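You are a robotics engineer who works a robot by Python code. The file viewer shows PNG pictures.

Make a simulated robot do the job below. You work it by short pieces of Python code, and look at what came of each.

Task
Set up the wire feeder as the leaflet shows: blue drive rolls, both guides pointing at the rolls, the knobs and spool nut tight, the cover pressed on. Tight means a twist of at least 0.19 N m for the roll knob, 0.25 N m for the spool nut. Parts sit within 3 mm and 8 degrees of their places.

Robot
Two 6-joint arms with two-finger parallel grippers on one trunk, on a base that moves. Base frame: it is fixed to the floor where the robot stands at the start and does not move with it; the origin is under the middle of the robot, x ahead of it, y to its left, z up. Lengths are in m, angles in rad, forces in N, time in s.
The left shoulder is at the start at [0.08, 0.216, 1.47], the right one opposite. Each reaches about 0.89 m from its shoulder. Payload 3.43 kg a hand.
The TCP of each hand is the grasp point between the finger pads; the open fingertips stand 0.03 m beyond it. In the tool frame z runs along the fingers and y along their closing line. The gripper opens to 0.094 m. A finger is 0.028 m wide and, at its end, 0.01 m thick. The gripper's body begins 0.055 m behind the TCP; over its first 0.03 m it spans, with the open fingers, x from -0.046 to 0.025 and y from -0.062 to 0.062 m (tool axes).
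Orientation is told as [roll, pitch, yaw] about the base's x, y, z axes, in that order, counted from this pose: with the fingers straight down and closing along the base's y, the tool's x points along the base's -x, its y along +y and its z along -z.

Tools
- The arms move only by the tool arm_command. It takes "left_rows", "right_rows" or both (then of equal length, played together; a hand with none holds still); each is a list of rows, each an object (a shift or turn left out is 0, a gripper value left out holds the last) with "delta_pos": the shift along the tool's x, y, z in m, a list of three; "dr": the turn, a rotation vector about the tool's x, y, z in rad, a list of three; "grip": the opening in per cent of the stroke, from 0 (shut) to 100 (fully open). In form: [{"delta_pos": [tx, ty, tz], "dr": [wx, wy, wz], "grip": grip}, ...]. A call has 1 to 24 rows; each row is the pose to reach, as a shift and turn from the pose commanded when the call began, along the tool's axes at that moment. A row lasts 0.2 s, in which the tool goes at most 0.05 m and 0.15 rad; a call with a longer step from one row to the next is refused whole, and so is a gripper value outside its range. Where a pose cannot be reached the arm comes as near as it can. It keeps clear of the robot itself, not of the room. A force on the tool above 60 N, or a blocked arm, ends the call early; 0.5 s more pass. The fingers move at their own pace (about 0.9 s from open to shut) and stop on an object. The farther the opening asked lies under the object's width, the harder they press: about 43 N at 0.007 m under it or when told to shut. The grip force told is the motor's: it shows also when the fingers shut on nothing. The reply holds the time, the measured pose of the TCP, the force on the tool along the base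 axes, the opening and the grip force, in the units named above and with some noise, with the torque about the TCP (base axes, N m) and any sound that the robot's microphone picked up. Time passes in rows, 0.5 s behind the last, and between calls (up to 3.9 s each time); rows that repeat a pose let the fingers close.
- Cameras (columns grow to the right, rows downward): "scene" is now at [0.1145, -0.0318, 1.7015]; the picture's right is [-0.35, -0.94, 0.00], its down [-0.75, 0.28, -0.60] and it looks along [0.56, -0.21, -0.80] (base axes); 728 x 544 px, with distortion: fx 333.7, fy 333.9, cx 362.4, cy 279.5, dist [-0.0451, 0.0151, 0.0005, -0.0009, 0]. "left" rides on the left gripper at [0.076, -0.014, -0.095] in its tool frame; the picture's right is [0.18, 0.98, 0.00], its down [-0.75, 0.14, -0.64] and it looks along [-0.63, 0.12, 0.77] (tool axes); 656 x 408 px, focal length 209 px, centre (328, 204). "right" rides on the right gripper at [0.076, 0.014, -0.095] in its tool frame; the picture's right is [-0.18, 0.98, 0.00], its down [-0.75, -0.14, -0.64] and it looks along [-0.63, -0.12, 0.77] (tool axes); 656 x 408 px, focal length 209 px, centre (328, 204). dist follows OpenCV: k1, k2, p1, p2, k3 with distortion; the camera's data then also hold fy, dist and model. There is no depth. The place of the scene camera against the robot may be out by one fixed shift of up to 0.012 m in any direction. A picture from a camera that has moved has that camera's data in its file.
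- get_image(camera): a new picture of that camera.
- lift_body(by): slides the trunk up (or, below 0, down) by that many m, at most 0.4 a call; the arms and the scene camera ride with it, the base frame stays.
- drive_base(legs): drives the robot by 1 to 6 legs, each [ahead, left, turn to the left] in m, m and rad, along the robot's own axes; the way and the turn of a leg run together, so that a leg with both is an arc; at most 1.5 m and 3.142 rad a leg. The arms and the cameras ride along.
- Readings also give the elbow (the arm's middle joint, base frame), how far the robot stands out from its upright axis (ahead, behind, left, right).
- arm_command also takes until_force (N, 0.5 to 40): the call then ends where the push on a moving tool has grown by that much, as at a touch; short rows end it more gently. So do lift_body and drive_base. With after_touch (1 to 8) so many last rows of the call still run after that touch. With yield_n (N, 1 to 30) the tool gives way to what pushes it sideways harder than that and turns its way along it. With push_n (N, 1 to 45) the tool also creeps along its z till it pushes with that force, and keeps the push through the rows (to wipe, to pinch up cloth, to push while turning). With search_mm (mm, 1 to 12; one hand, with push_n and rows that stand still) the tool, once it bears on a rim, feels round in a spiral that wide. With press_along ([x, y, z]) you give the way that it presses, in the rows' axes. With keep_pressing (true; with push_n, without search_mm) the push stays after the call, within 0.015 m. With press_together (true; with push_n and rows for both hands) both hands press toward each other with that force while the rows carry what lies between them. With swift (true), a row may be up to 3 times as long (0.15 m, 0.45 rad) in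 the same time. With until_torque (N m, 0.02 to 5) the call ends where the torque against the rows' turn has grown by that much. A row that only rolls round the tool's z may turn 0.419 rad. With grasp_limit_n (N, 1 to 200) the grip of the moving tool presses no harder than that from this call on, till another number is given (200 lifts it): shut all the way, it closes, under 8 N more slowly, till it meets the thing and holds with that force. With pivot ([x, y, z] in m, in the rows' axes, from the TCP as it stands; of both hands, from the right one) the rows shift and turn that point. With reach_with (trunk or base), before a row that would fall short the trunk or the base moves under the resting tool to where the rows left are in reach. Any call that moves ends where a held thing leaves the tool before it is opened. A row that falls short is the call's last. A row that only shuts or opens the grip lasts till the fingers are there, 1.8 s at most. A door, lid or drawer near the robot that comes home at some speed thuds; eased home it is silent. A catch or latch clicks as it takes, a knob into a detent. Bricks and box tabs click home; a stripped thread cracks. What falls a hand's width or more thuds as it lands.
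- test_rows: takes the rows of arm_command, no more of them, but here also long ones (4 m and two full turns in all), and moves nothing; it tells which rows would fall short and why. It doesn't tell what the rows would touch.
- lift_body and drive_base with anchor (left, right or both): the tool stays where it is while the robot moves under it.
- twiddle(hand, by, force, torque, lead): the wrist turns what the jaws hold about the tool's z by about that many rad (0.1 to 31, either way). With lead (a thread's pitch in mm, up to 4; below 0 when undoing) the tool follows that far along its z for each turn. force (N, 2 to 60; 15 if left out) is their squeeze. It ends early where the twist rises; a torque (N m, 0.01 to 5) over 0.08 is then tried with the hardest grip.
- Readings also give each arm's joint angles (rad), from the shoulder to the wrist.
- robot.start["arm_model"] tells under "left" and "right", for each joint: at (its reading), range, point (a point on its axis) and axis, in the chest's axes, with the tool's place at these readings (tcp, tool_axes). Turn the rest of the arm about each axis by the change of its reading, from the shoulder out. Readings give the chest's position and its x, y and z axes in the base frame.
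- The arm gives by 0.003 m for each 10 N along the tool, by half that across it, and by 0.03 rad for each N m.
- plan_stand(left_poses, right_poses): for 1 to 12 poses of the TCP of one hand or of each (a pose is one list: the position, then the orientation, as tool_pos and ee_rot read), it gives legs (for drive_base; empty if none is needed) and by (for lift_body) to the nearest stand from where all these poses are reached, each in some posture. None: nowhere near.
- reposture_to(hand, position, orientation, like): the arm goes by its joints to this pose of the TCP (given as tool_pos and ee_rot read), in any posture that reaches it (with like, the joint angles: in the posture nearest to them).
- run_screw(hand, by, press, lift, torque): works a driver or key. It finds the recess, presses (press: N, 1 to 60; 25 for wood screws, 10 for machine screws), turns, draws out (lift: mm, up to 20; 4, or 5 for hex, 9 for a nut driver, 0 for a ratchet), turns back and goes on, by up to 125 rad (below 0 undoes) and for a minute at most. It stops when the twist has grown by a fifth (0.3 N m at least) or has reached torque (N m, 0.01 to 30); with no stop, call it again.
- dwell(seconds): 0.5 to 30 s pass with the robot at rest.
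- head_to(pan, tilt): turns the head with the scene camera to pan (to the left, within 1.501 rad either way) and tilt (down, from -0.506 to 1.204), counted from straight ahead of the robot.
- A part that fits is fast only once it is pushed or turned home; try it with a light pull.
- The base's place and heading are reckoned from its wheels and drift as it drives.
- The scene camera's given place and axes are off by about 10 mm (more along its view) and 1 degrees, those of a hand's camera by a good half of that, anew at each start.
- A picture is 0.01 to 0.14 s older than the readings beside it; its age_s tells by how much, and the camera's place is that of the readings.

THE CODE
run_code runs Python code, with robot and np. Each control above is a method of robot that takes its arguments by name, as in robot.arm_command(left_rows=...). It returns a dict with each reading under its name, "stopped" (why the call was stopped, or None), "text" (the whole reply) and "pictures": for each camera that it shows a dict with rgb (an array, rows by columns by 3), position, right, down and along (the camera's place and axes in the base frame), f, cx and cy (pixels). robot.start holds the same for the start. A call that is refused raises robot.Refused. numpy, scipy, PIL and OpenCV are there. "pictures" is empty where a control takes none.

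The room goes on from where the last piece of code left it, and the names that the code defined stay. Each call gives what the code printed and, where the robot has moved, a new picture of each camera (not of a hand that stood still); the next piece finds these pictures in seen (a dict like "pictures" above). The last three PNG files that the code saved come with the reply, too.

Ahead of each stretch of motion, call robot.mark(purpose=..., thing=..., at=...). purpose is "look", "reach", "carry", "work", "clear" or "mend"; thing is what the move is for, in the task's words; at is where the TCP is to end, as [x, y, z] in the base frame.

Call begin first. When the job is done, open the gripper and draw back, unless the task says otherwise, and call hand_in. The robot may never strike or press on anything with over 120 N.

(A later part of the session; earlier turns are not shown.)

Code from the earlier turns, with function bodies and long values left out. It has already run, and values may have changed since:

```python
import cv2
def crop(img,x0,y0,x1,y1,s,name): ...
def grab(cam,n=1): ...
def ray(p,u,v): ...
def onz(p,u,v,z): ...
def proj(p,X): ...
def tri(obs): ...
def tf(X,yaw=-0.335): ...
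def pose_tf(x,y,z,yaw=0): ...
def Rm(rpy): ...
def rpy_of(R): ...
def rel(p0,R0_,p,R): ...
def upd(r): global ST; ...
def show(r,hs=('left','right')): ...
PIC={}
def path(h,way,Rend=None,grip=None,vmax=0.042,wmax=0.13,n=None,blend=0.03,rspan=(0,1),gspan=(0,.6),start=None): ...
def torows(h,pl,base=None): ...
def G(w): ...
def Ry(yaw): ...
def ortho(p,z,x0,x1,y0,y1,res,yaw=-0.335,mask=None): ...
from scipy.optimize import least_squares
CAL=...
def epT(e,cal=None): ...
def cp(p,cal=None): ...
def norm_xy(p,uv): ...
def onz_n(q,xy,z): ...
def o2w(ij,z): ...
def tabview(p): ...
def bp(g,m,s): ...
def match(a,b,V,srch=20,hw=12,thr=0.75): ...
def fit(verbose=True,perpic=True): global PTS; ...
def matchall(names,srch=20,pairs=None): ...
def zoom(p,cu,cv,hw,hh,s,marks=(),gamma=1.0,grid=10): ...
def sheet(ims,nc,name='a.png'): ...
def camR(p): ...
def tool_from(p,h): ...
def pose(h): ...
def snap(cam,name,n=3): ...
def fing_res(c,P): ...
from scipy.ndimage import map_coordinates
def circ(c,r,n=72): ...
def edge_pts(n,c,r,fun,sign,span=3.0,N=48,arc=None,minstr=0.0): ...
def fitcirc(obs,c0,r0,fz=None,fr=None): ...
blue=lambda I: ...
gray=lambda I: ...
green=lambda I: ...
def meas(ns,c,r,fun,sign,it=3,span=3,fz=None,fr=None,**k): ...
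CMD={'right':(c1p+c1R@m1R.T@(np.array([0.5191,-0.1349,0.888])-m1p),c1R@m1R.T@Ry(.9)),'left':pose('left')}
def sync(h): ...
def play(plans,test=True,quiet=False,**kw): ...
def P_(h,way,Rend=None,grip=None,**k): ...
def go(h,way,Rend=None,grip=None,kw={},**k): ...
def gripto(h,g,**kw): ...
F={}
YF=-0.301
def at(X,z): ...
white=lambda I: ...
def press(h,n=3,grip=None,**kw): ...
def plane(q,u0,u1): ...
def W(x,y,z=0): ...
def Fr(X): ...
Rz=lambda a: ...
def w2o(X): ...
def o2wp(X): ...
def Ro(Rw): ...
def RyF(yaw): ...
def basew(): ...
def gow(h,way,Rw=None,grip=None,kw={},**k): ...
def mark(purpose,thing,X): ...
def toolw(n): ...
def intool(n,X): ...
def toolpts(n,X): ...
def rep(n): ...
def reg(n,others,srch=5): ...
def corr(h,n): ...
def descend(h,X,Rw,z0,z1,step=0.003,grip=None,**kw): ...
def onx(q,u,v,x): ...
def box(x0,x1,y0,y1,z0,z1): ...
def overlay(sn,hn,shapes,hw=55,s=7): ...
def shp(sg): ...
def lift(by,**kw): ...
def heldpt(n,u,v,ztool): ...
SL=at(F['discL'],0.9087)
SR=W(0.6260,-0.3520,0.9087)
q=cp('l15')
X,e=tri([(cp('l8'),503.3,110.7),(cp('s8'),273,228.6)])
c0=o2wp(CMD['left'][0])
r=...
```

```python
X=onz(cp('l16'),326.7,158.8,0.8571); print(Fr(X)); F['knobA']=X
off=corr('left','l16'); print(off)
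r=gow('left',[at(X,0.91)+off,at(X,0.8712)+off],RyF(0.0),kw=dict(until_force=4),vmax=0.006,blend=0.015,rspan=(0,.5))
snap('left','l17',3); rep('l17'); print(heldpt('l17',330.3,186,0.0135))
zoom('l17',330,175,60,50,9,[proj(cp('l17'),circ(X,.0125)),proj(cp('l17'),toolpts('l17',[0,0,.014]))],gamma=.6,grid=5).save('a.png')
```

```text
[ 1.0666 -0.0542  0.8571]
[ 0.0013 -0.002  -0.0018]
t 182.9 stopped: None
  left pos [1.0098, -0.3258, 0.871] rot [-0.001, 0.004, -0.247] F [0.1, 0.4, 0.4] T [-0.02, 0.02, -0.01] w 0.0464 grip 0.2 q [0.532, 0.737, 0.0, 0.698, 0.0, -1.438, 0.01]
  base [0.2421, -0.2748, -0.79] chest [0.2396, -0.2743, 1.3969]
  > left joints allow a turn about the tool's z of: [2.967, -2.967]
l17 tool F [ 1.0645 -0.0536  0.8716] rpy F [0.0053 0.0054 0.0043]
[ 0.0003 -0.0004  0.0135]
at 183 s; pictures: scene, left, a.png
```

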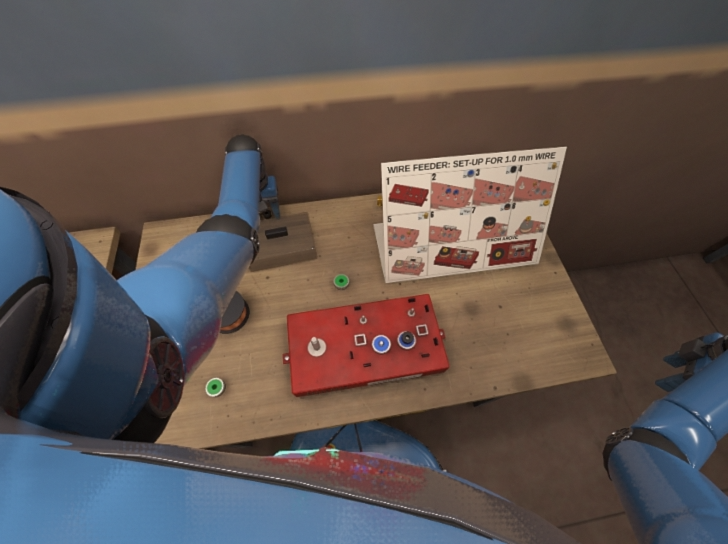

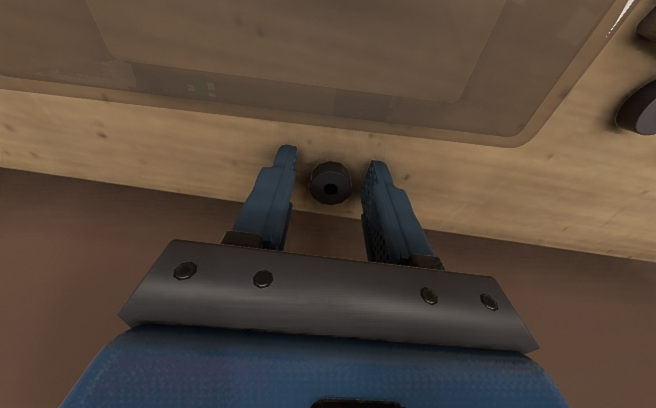

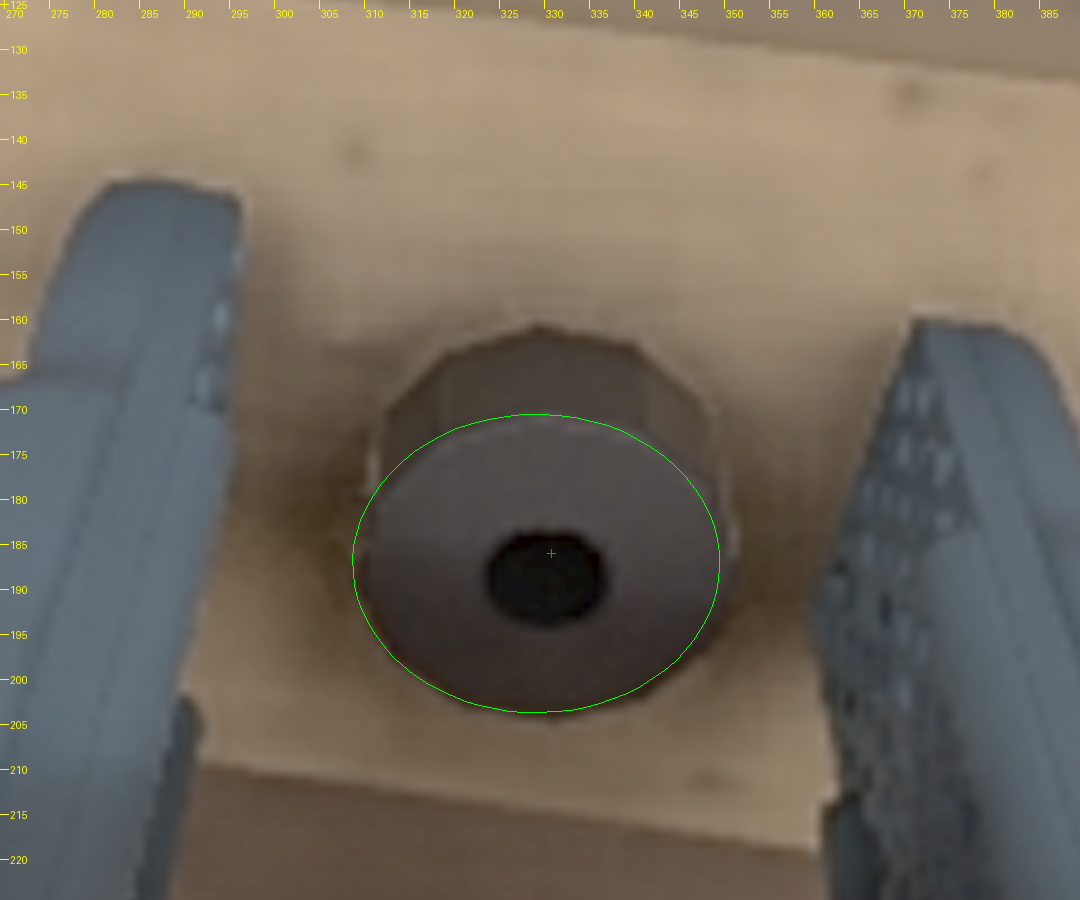

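```python
print(heldpt('l17',330.2,188.7,0.0142))
p1=CMD['left'][0]+Ro(np.eye(3))@W(0.0015,0,0)
play({'left':[(p1,CMD['left'][1],G(.04)),(p1,CMD['left'][1],0)]},test=False,quiet=True)
gripto('left',0)
mark('carry','second roll knob',at(SL,0.945))
r=lift(0.07)
if not r['stopped']:
    c0=o2wp(CMD['left'][0])
    gow('left',[at(c0,0.975)+W(-0.03,0),W(0.80,-0.19,0.995),W(0.70,-0.27,0.99),at(SL,0.975),at(SL,0.958)],RyF(1.3),grip=0,gspan=(0,1),blend=0.04,vmax=0.036,rspan=(.15,.97),wmax=0.145)
    snap('left','l18',5); reg('l18',['l11','l7','s8','r0','r13']); rep('l18')
    q=cp('l18')
    zoom('l18',330,150,70,70,9,[proj(q,circ(SR,.0163)),proj(q,circ(SL,.0163))],gamma=.6,grid=5).save('a.png')
```

```text
[-0.0022  0.      0.0142]
t 183.8 stopped: None
  left pos [1.0118, -0.3275, 0.8702] rot [-0.001, 0.002, -0.247] F [0.6, -0.4, 1.0] T [0.03, -0.01, -0.01] w 0.0239 grip 43.7 q [0.532, 0.745, 0.0, 0.681, 0.0, -1.429, 0.01]
  base [0.2421, -0.2748, -0.79] chest [0.2396, -0.2742, 1.3969]
  > left joints allow a turn about the tool's z of: [2.967, -2.967]
t 185.2 stopped: None
  left pos [1.011, -0.3269, 0.9392] rot [-0.001, 0.002, -0.247] F [-1.1, -0.2, -0.7] T [-0.04, -0.07, 0.02] w 0.0239 grip 42.7 q [0.532, 0.744, 0.0, 0.682, 0.0, -1.429, 0.01]
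  base [0.2421, -0.2748, -0.79] chest [0.2391, -0.2737, 1.4689]
t 189.1 stopped: None
  left pos [0.524, -0.4489, 0.9588] rot [-0.003, 0.001, 1.051] F [0.0, -0.5, 0.3] T [0.0, 0.01, 0.02] w 0.0239 grip 42.9 q [-0.515, -0.197, 0.0, 2.066, 0.0, -1.868, 2.356]
  base [0.2421, -0.2748, -0.79] chest [0.2391, -0.2737, 1.4689]
  > left joints allow a turn about the tool's z of: [5.236, -0.524]
l18 matches [15, 8, 20, 18, 13] corr [-0.0004 -0.0006 -0.0005  0.0013 -0.0007 -0.001 ] zt 0.8389
l18 tool F [ 0.6237 -0.2935  0.9599] rpy F [0.001  0.0039 1.3022]
at 189 s; pictures: scene, right, left, a.png
```

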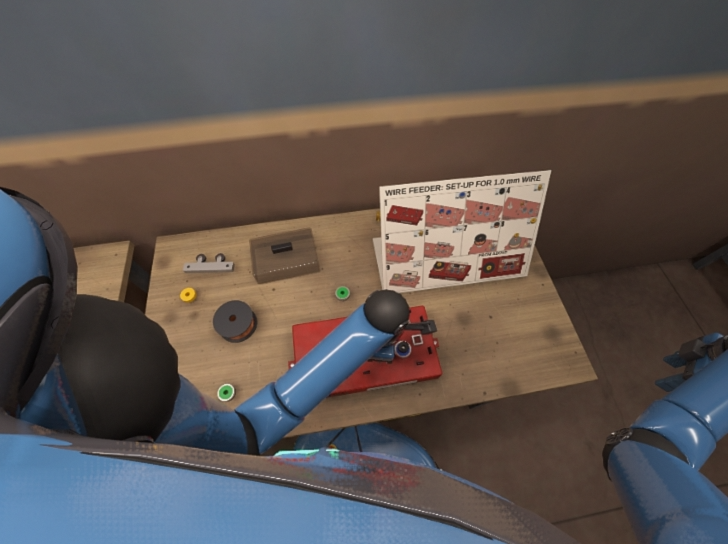

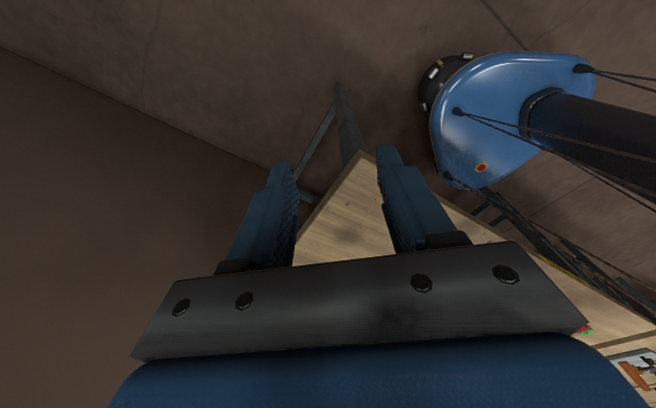

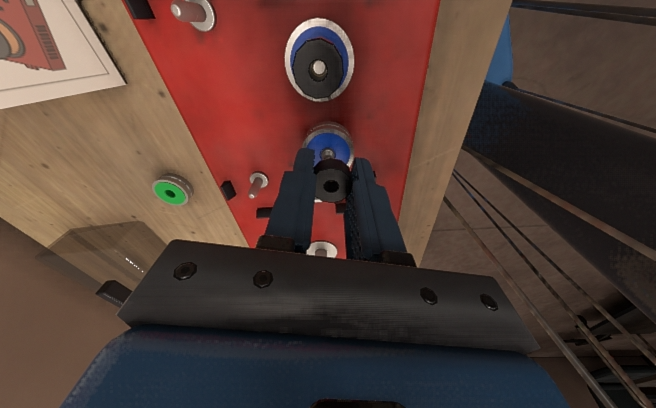

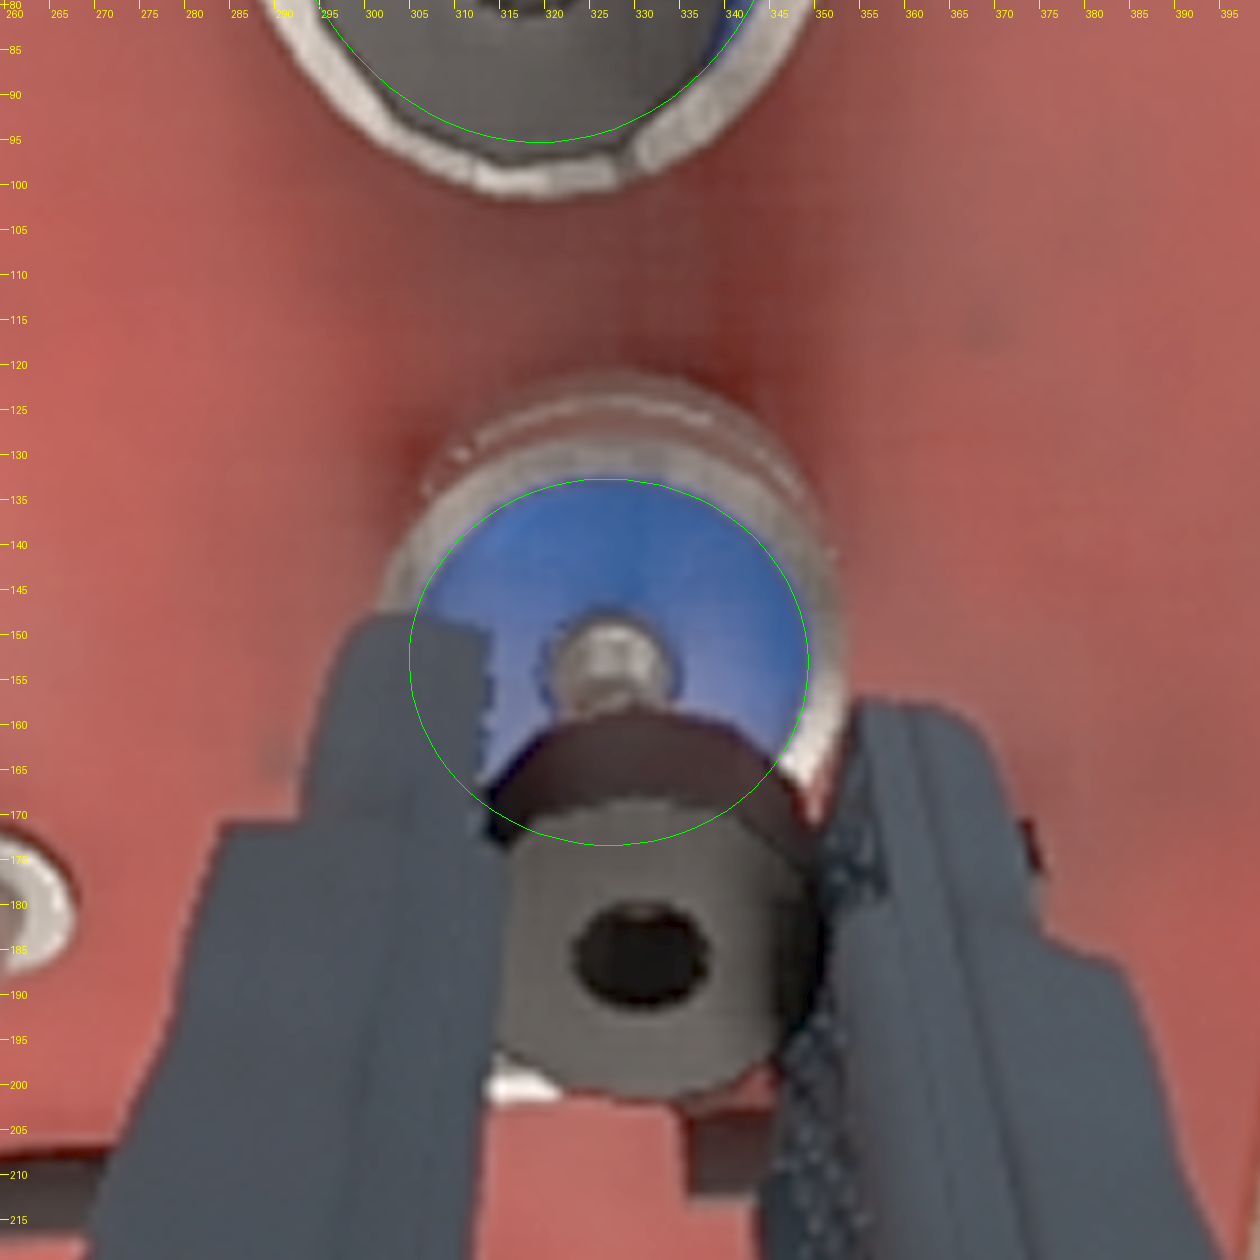

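```python
c,r_,e=meas(['l18'],SL,0.0163,blue,-1,fz=0.9089,fr=0.0163,arc=(YF-np.pi/2-1.4,YF-np.pi/2+0.9),N=20); print(Fr(c),e)
SL=c
hp=heldpt('l18',330.7,185.8,0.0136); print(hp)
kb=toolpts('l18',hp+[0,0,0.0184])[0]; print(Fr(kb))
tg=o2wp(CMD['left'][0])+(SL-kb)*[1,1,0]; z0=tg[2]
gow('left',[at(tg,z0-0.003)],RyF(1.3),kw=dict(quiet=True),n=2)
r=descend('left',tg,RyF(1.3),z0-0.003,0.937,0.002,until_force=4)
snap('left','l19',3); rep('l19'); q=cp('l19')
zoom('l19',330,175,60,50,9,[proj(q,circ(SL,.0163))],gamma=.6,grid=5).save('a.png')
```

```text
[ 0.626  -0.296   0.9089] 0.004318959331654689
[ 0.0006 -0.0002  0.0136]
[ 0.6236 -0.2942  0.9279]
(resynced left)
t 191.8 stopped: stopped in row 7 (left hand): the force on the tool changed by as much as was asked; the commanded pose now lies on the row's line, as far along as the tool got
  left pos [0.5244, -0.452, 0.9466] rot [0.002, -0.008, 1.051] F [0.1, 0.6, 0.5] T [-0.02, -0.02, 0.0] w 0.0239 grip 43.5 q [-0.515, -0.188, 0.0, 2.021, -0.003, -1.838, 2.354]
  base [0.2421, -0.2748, -0.79] chest [0.239, -0.2737, 1.4689]
  > left joints allow a turn about the tool's z of: [5.236, -0.524]
l19 tool F [ 0.6252 -0.2956  0.9479] rpy F [ 0.0061 -0.0056  1.3026]
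at 192 s; pictures: scene, left, a.png
```

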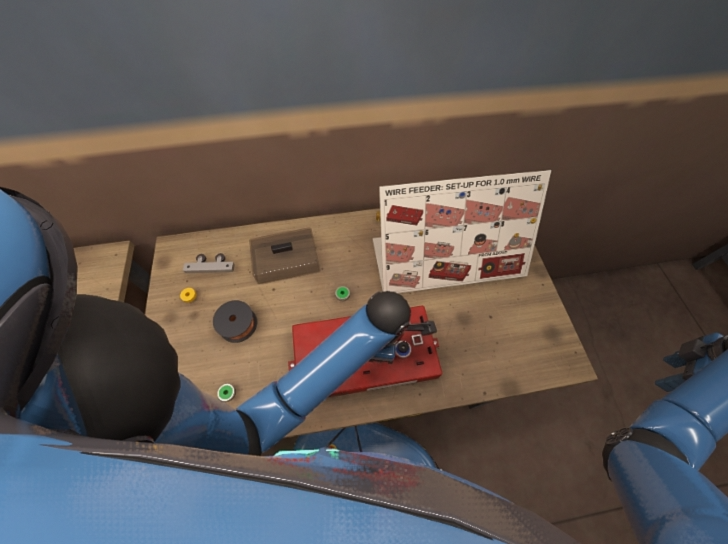

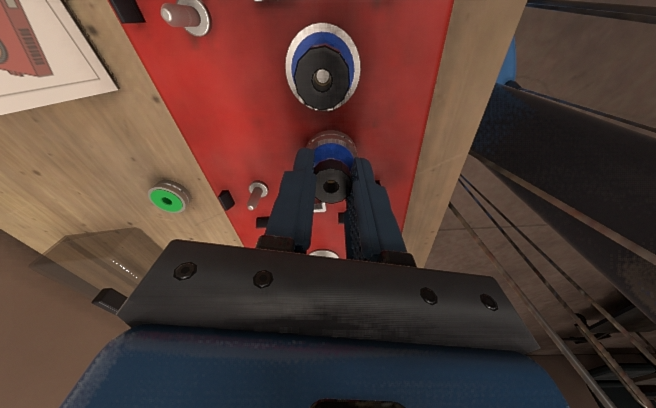

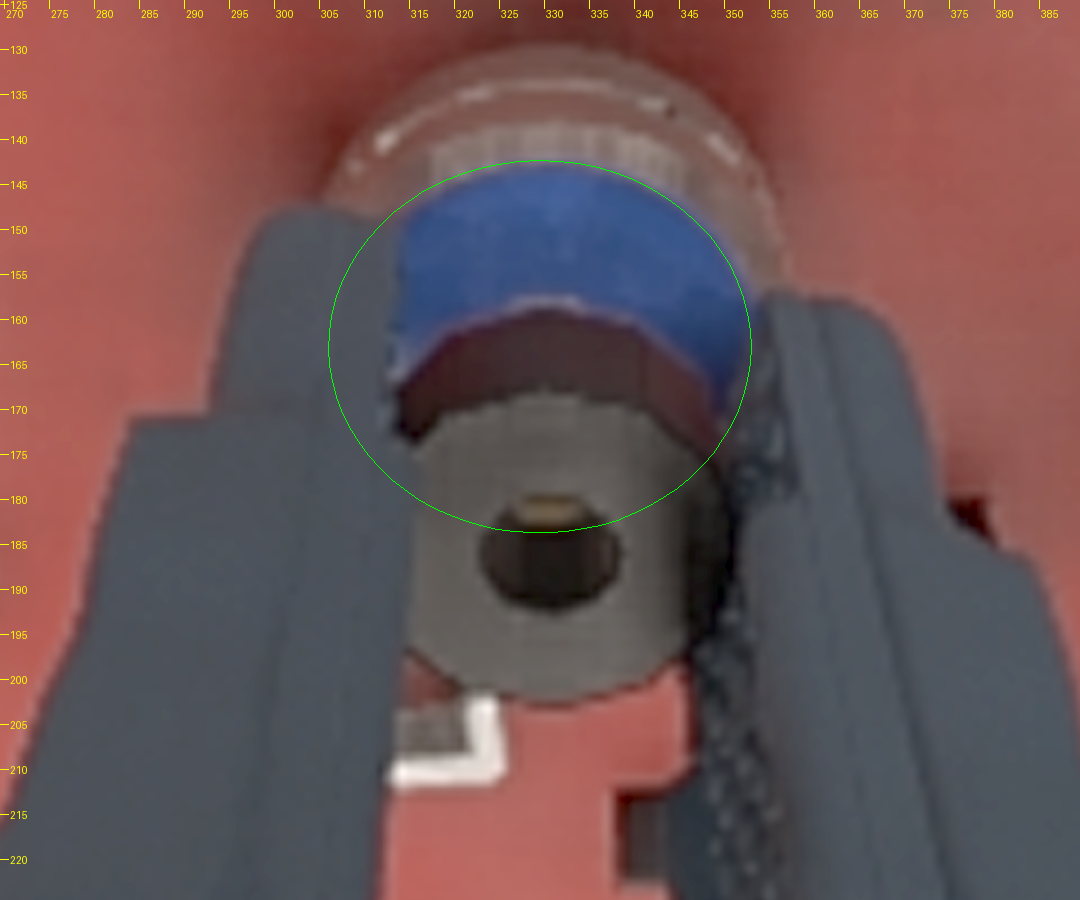

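```python
mark('work','second roll knob',at(SL,0.941))
rows=[{'dr':[0,0,float(a)]} for a in np.r_[0.2,np.arange(0.55,5.0,0.4),5.15]]
r=upd(robot.arm_command(left_rows=rows,push_n=4,until_torque=0.12)); sync('left'); show(r,('left',))
snap('left','l20',3); rep('l20'); q=cp('l20')
sheet([zoom('l20',330,175,40,50,9,gamma=.6,grid=5),zoom('l13',330,175,40,50,9,gamma=.6,grid=5)],2)
```

```text
t 195.6 stopped: None
  left pos [0.5244, -0.4516, 0.9442] rot [-0.003, 0.0, 2.186] F [-0.9, 2.6, 2.8] T [0.03, 0.01, 0.0] w 0.0238 grip 42.9 q [-0.513, -0.192, 0.0, 2.016, -0.002, -1.826, -2.796]
  base [0.2421, -0.2748, -0.79] chest [0.2388, -0.2726, 1.4684]
  > left joints allow a turn about the tool's z of: [0.175, -5.76]
l20 tool F [ 0.6253 -0.2969  0.9449] rpy F [0.0015 0.0007 2.4368]
at 196 s; pictures: scene, left, a.png
```

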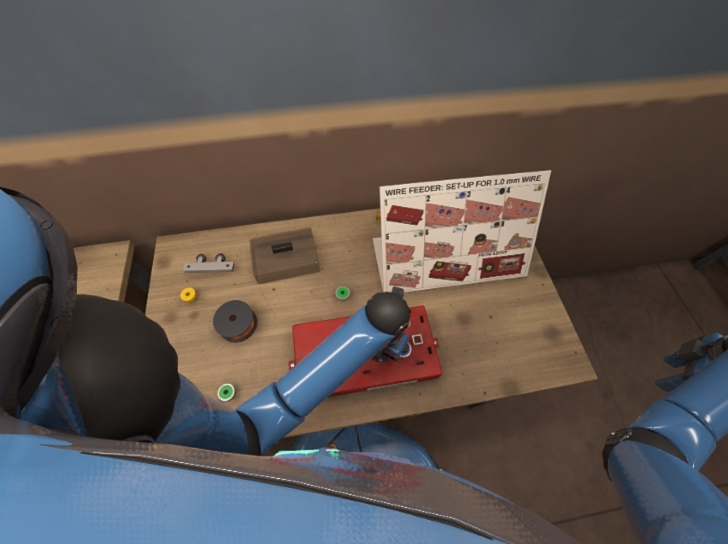

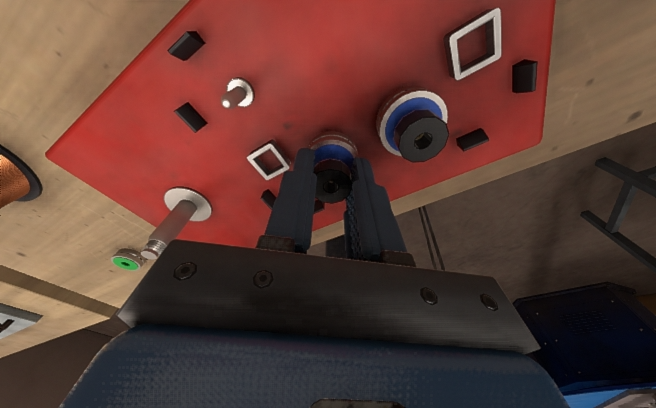

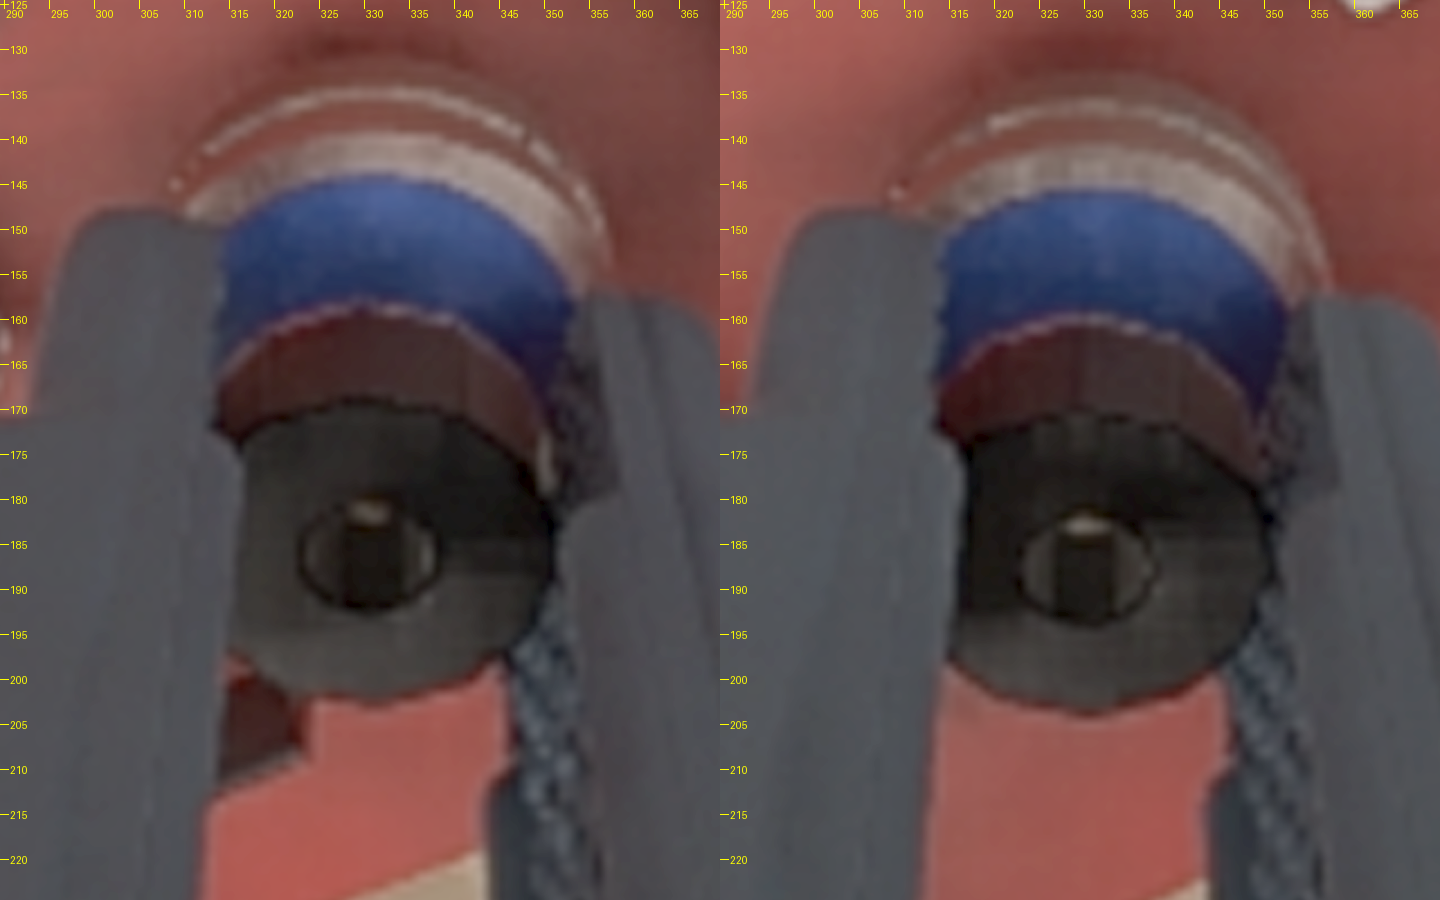

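```python
tot=0
for i in range(2):
    r=upd(robot.twiddle(hand='left',by=28 if i==0 else 12,force=15,torque=0.25,lead=1.25)); sync('left'); show(r,('left',))
    tot+=r['fingers rolled']
    if r['stopped']: break
print(tot)
snap('left','l21',3); rep('l21')
sheet([zoom('l21',330,175,40,50,9,gamma=.6,grid=5),zoom('l15',330,175,40,50,9,gamma=.6,grid=5)],2)
```

```text
t 253.7 stopped: None
  left pos [0.5233, -0.4529, 0.9399] rot [-0.006, 0.002, 2.351] F [-1.3, 0.1, -0.8] T [0.01, 0.0, 0.01] w 0.0387 grip 0.0 q [-0.52, -0.197, 0.0, 2.009, -0.009, -1.812, -2.625]
  base [0.2421, -0.2748, -0.79] chest [0.2401, -0.2744, 1.469]
  > fingers rolled: 15.533
  > strokes: 6
t 312.2 stopped: the twist at the wrist rose to the torque asked for
  left pos [0.525, -0.4518, 0.941] rot [0.003, 0.015, -2.127] F [0.3, -0.6, -0.2] T [0.02, 0.0, 0.0] w 0.0384 grip 0.1 q [-0.524, -0.19, 0.0, 2.002, -0.014, -1.82, -0.817]
  base [0.2421, -0.2748, -0.79] chest [0.2402, -0.2745, 1.469]
  > fingers rolled: 10.751
  > strokes: 6
26.284
l21 tool F [ 0.6263 -0.2968  0.9417] rpy F [ 0.0067  0.0158 -1.8755]
at 312 s; pictures: scene, left, a.png
```

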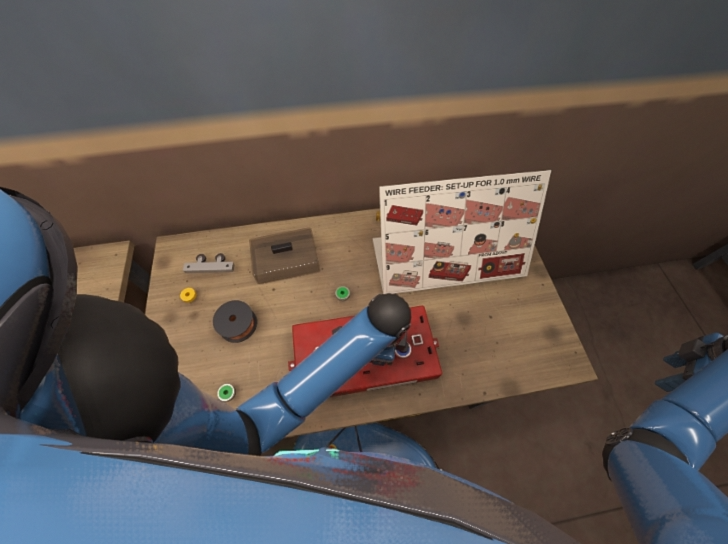

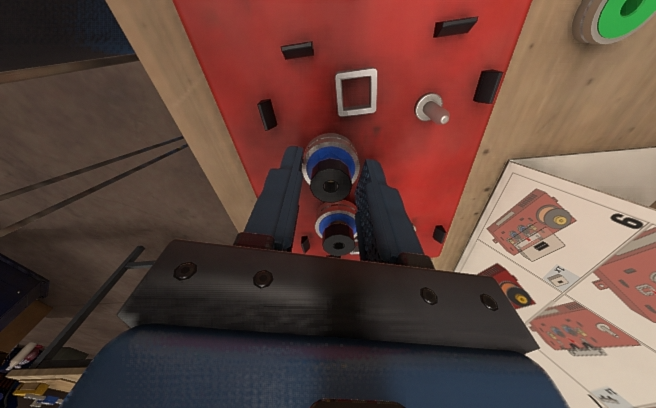

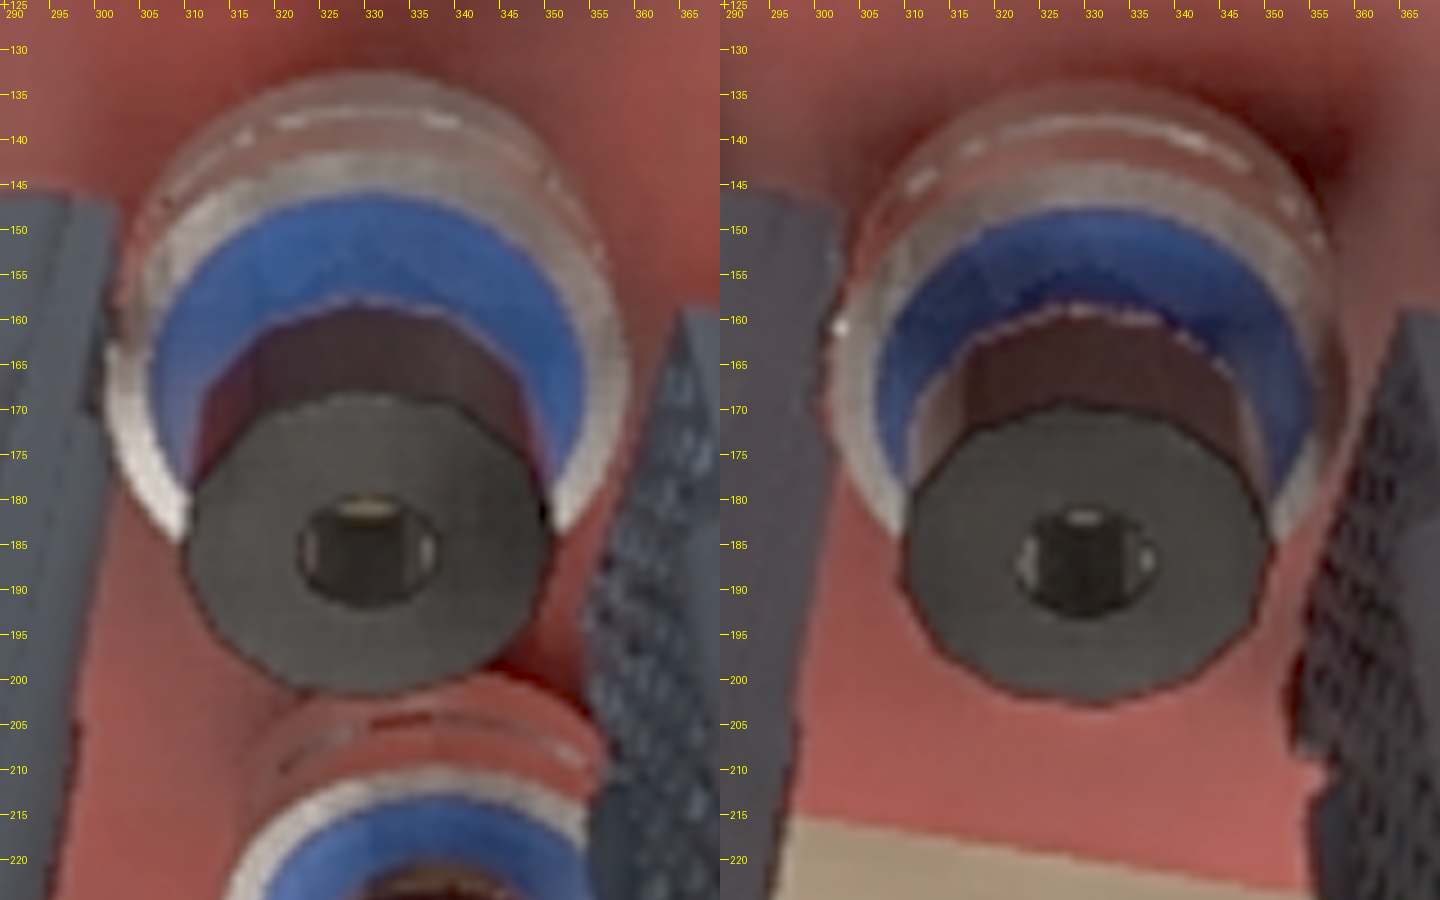

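```python
def seg_edges(n,A,B,fun,sign=0,span=2.0,N=8,inner=None,m=0.15):
    p=PIC[n]; q=cp(p); g=cv2.GaussianBlur(fun(p['rgb'].astype(np.float32)),(0,0),0.5)
    a,b=proj(q,[A,B]); nn=np.array([(b-a)[1],-(b-a)[0]]); nn/=np.linalg.norm(nn)
    if inner is not None and (proj(q,inner)[0]-a)@nn>0: nn=-nn
    t=np.arange(-span,span+.01,.1); out=[]
    for s in np.linspace(m,1-m,N):
        L=a+(b-a)*s+t[:,None]*nn
        if L.min()<1 or L[:,0].max()>p['rgb'].shape[1]-2 or L[:,1].max()>p['rgb'].shape[0]-2: continue
        d=np.gradient(map_coordinates(g,[L[:,1],L[:,0]],order=3,prefilter=False)); d=np.abs(d) if not sign else d*sign
        i=np.argmax(d)
        if 0<i<len(t)-1: out.append(L[i])
    return np.array(out).reshape(-1,2)
def linedist(q,A,B,uv):
    a,b=proj(q,[A,B]); nn=np.array([(b-a)[1],-(b-a)[0]]); return (uv-a)@nn/np.linalg.norm(nn)
def sq(x,y,z,yaw,hx,hy=None):
    hy=hx if hy is None else hy
    return np.array([W(x,y,z)+Rz(YF+yaw)@[a*hx,b*hy,0] for a,b in ((1,1),(-1,1),(-1,-1),(1,-1),(1,1))])
def fitsock(ns,x0,fix={}):
    x=np.array(x0,float); Q={n:cp(n) for n in ns}
    for it in range(3):
        E=[]
        for n in ns:
            for j,sg in ((4,-1),(5,1)):
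                P=sq(*x[:4],x[j])
                for k in range(4): E.append((n,j,k,seg_edges(n,P[k],P[k+1],white,sg,span=2 if it==0 else 1.3,inner=W(*x[:3]))))
        def f(x):
            o=[linedist(Q[n],*sq(*x[:4],x[j])[k:k+2],uv) for n,j,k,uv in E if len(uv)]
            return np.r_[np.concatenate(o),[(x[i]-v)*1e5 for i,v in fix.items()]]
        s=least_squares(f,x,x_scale=[1e-3]*3+[.02]+[1e-3]*2,loss='soft_l1',f_scale=.3); x=s.x
    return x,np.median(np.abs(s.fun))
sL,e=fitsock(['l5','l7','r13','r10'],[*Fr(F['sockL'])[:2]+[-.0012,.0012],.8955,0,.012,.0088]); print(sL,e)
sR,e=fitsock(['r9','r10','r13','l11'],[*Fr(F['sockR'])[:2]+[-.0015,.0015],.8955,0,.012,.0088]); print(sR,e)
ims=[]
for n,s in (('l7',sL),('l5',sL),('r9',sR),('l11',sR)):
    q=cp(n); ims.append(zoom(n,*proj(q,W(*s[:3]))[0],35,35,6,[proj(q,sq(*s[:4],s[4])),proj(q,sq(*s[:4],s[5]))]))
sheet(ims,4,'a.png')
sheet([zoom('l9',221,180,25,25,14,gamma=.7,grid=5),zoom('l10',210,200,25,25,14,gamma=.7,grid=5)],2,'b.png')
```

```text
[ 0.6466 -0.2521  0.8955 -0.0019  0.0118  0.0084] 0.12842052432916018
[ 0.6457 -0.3933  0.8968 -0.004   0.0116  0.0085] 0.10362854282812783
at 312 s; pictures: a.png, b.png
```

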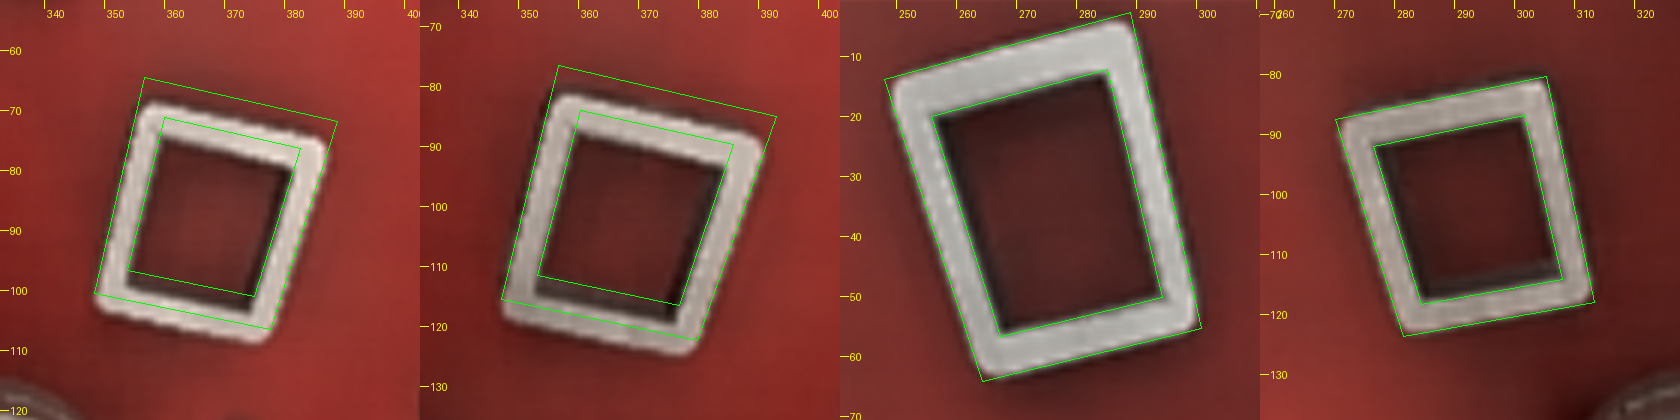

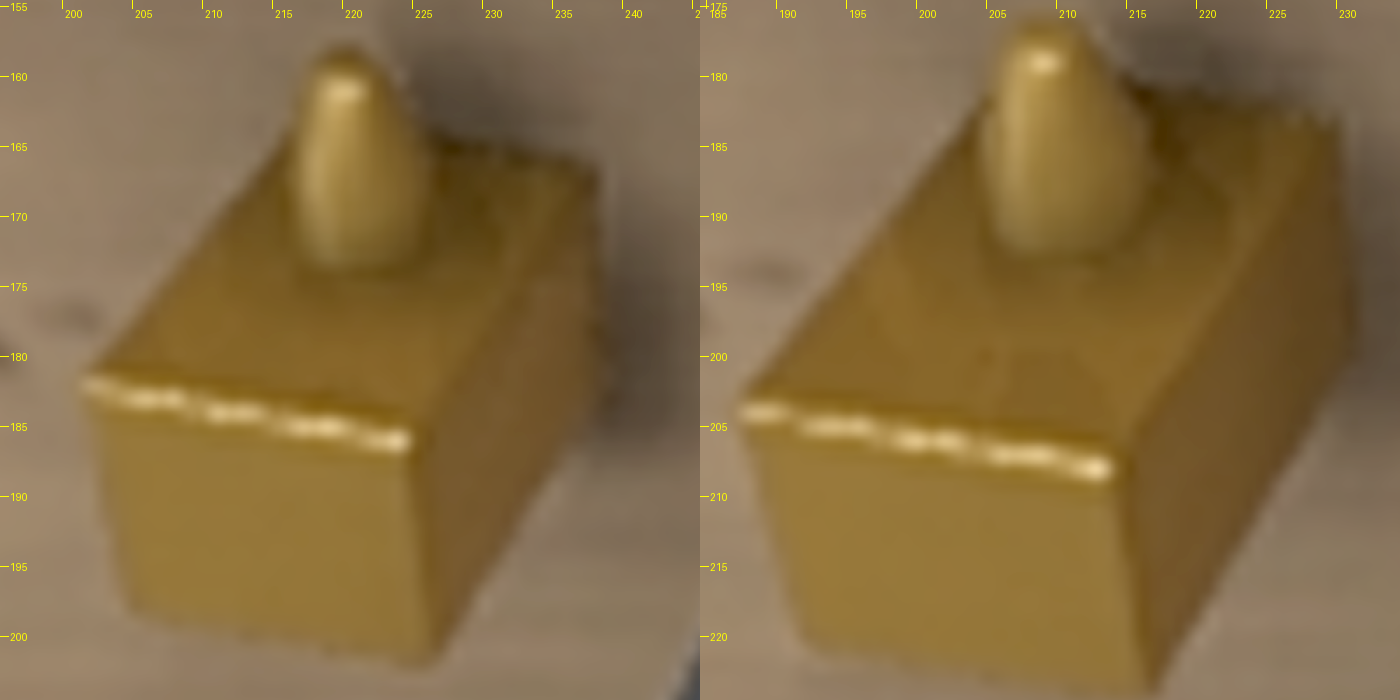

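```python
sL,e=fitsock(['l5','l7','r13','r10'],[0.6460,-0.2540,.8968,0,.0116,.0085]); print(sL,e)
zt=CAL['zt']
def gcorn(x,y,yaw,hw,H):
    c=lambda a,b,z: W(x,y,z)+Rz(YF+yaw)@[a*hw,b*hw,0]
    return np.array([c(-1,-1,zt+H),c(-1,1,zt+H),c(1,1,zt+H),c(1,-1,zt+H),c(-1,1,zt),c(1,1,zt)])
obsA={'l9':[(201,181.8),(225,186.2),(226.7,202.3),(204.8,198.7),(238.4,166.3),(239,181.5)],'l8':[(247.3,121.7),(260,124.2),(260,134.4),(247.8,132.3),(264.5,116.7)]}
def f(x): return np.concatenate([(proj(cp(n),gcorn(*x))[:len(u)]-u).ravel() for n,u in obsA.items()])
s=least_squares(f,[1.06,-.38,0,.008,.03],x_scale=1e-3); gA=s.x; print('A',gA,s.fun.round(1))
uB=np.array([(86.8,121.7),(98.5,121.7),(107.2,132.9),(95.8,133.6),(113.8,114.3),(121.2,126)])
s=least_squares(lambda x:(proj(cp('l8'),gcorn(*x,*gA[3:]))-uB).ravel(),[1.05,-.6,0],x_scale=1e-3); gB=np.r_[s.x,gA[3:]]; print('B',gB,s.fun.round(1))
X,e=tri([(cp('l9'),220,158.5),(cp('l8'),256.3,109),(cp('l7'),597,227)]); print('nozzle tip',Fr(X),e)
print('leaflet right',Fr(tri([(cp('s0'),611,173),(cp('s8'),550.5,170.5),(cp('s7'),558.5,143.5)])[0]),Fr(onz(cp('s8'),527,275.5,zt)),Fr(onz(cp('s8'),384,294.5,zt)))
q=cp('l8'); d=Fr(ray(q,66,0)); p=Fr(q['position']); print('strut edge',p+d*(-0.433-p[1])/d[1])
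sheet([zoom('l5',555,305,60,50,7,grid=0),zoom('l6',570,340,60,50,7,grid=0),zoom('l7',545,280,60,50,7,grid=0),zoom('r13',45,190,45,50,7,grid=0)],2)
```

```text
[ 0.6463 -0.2538  0.8971 -0.0023  0.0116  0.0084] 0.10100258060190181
A [ 1.0628 -0.3815 -0.2911  0.0077  0.0274] [ 0.4 -0.1 -0.3 -0.1 -0.1  0.2  0.  -0.1 -0.1 -0.4  0.2  0.1  0.3 -0.4 -0.4 -0.3 -0.5  0.6  0.1  0.3  0.1  0.4]
B [ 1.0467 -0.5931 -0.0276  0.0077  0.0274] [ 0.   0.3 -0.5 -0.3 -0.7  0.  -0.  -0.2  0.6  0.5  0.6 -0.3]
nozzle tip [ 1.0424 -0.3745  0.8542] [array([-0.6, -0.2]), array([0.4, 0.2]), array([-0.1,  0.1])]
leaflet right [ 0.9383 -0.7662  1.1066] [ 0.7939 -0.7705  0.8389] [ 0.8015 -0.3469  0.8389]
strut edge [ 0.9424 -0.433   0.9673]
at 312 s; pictures: a.png
```

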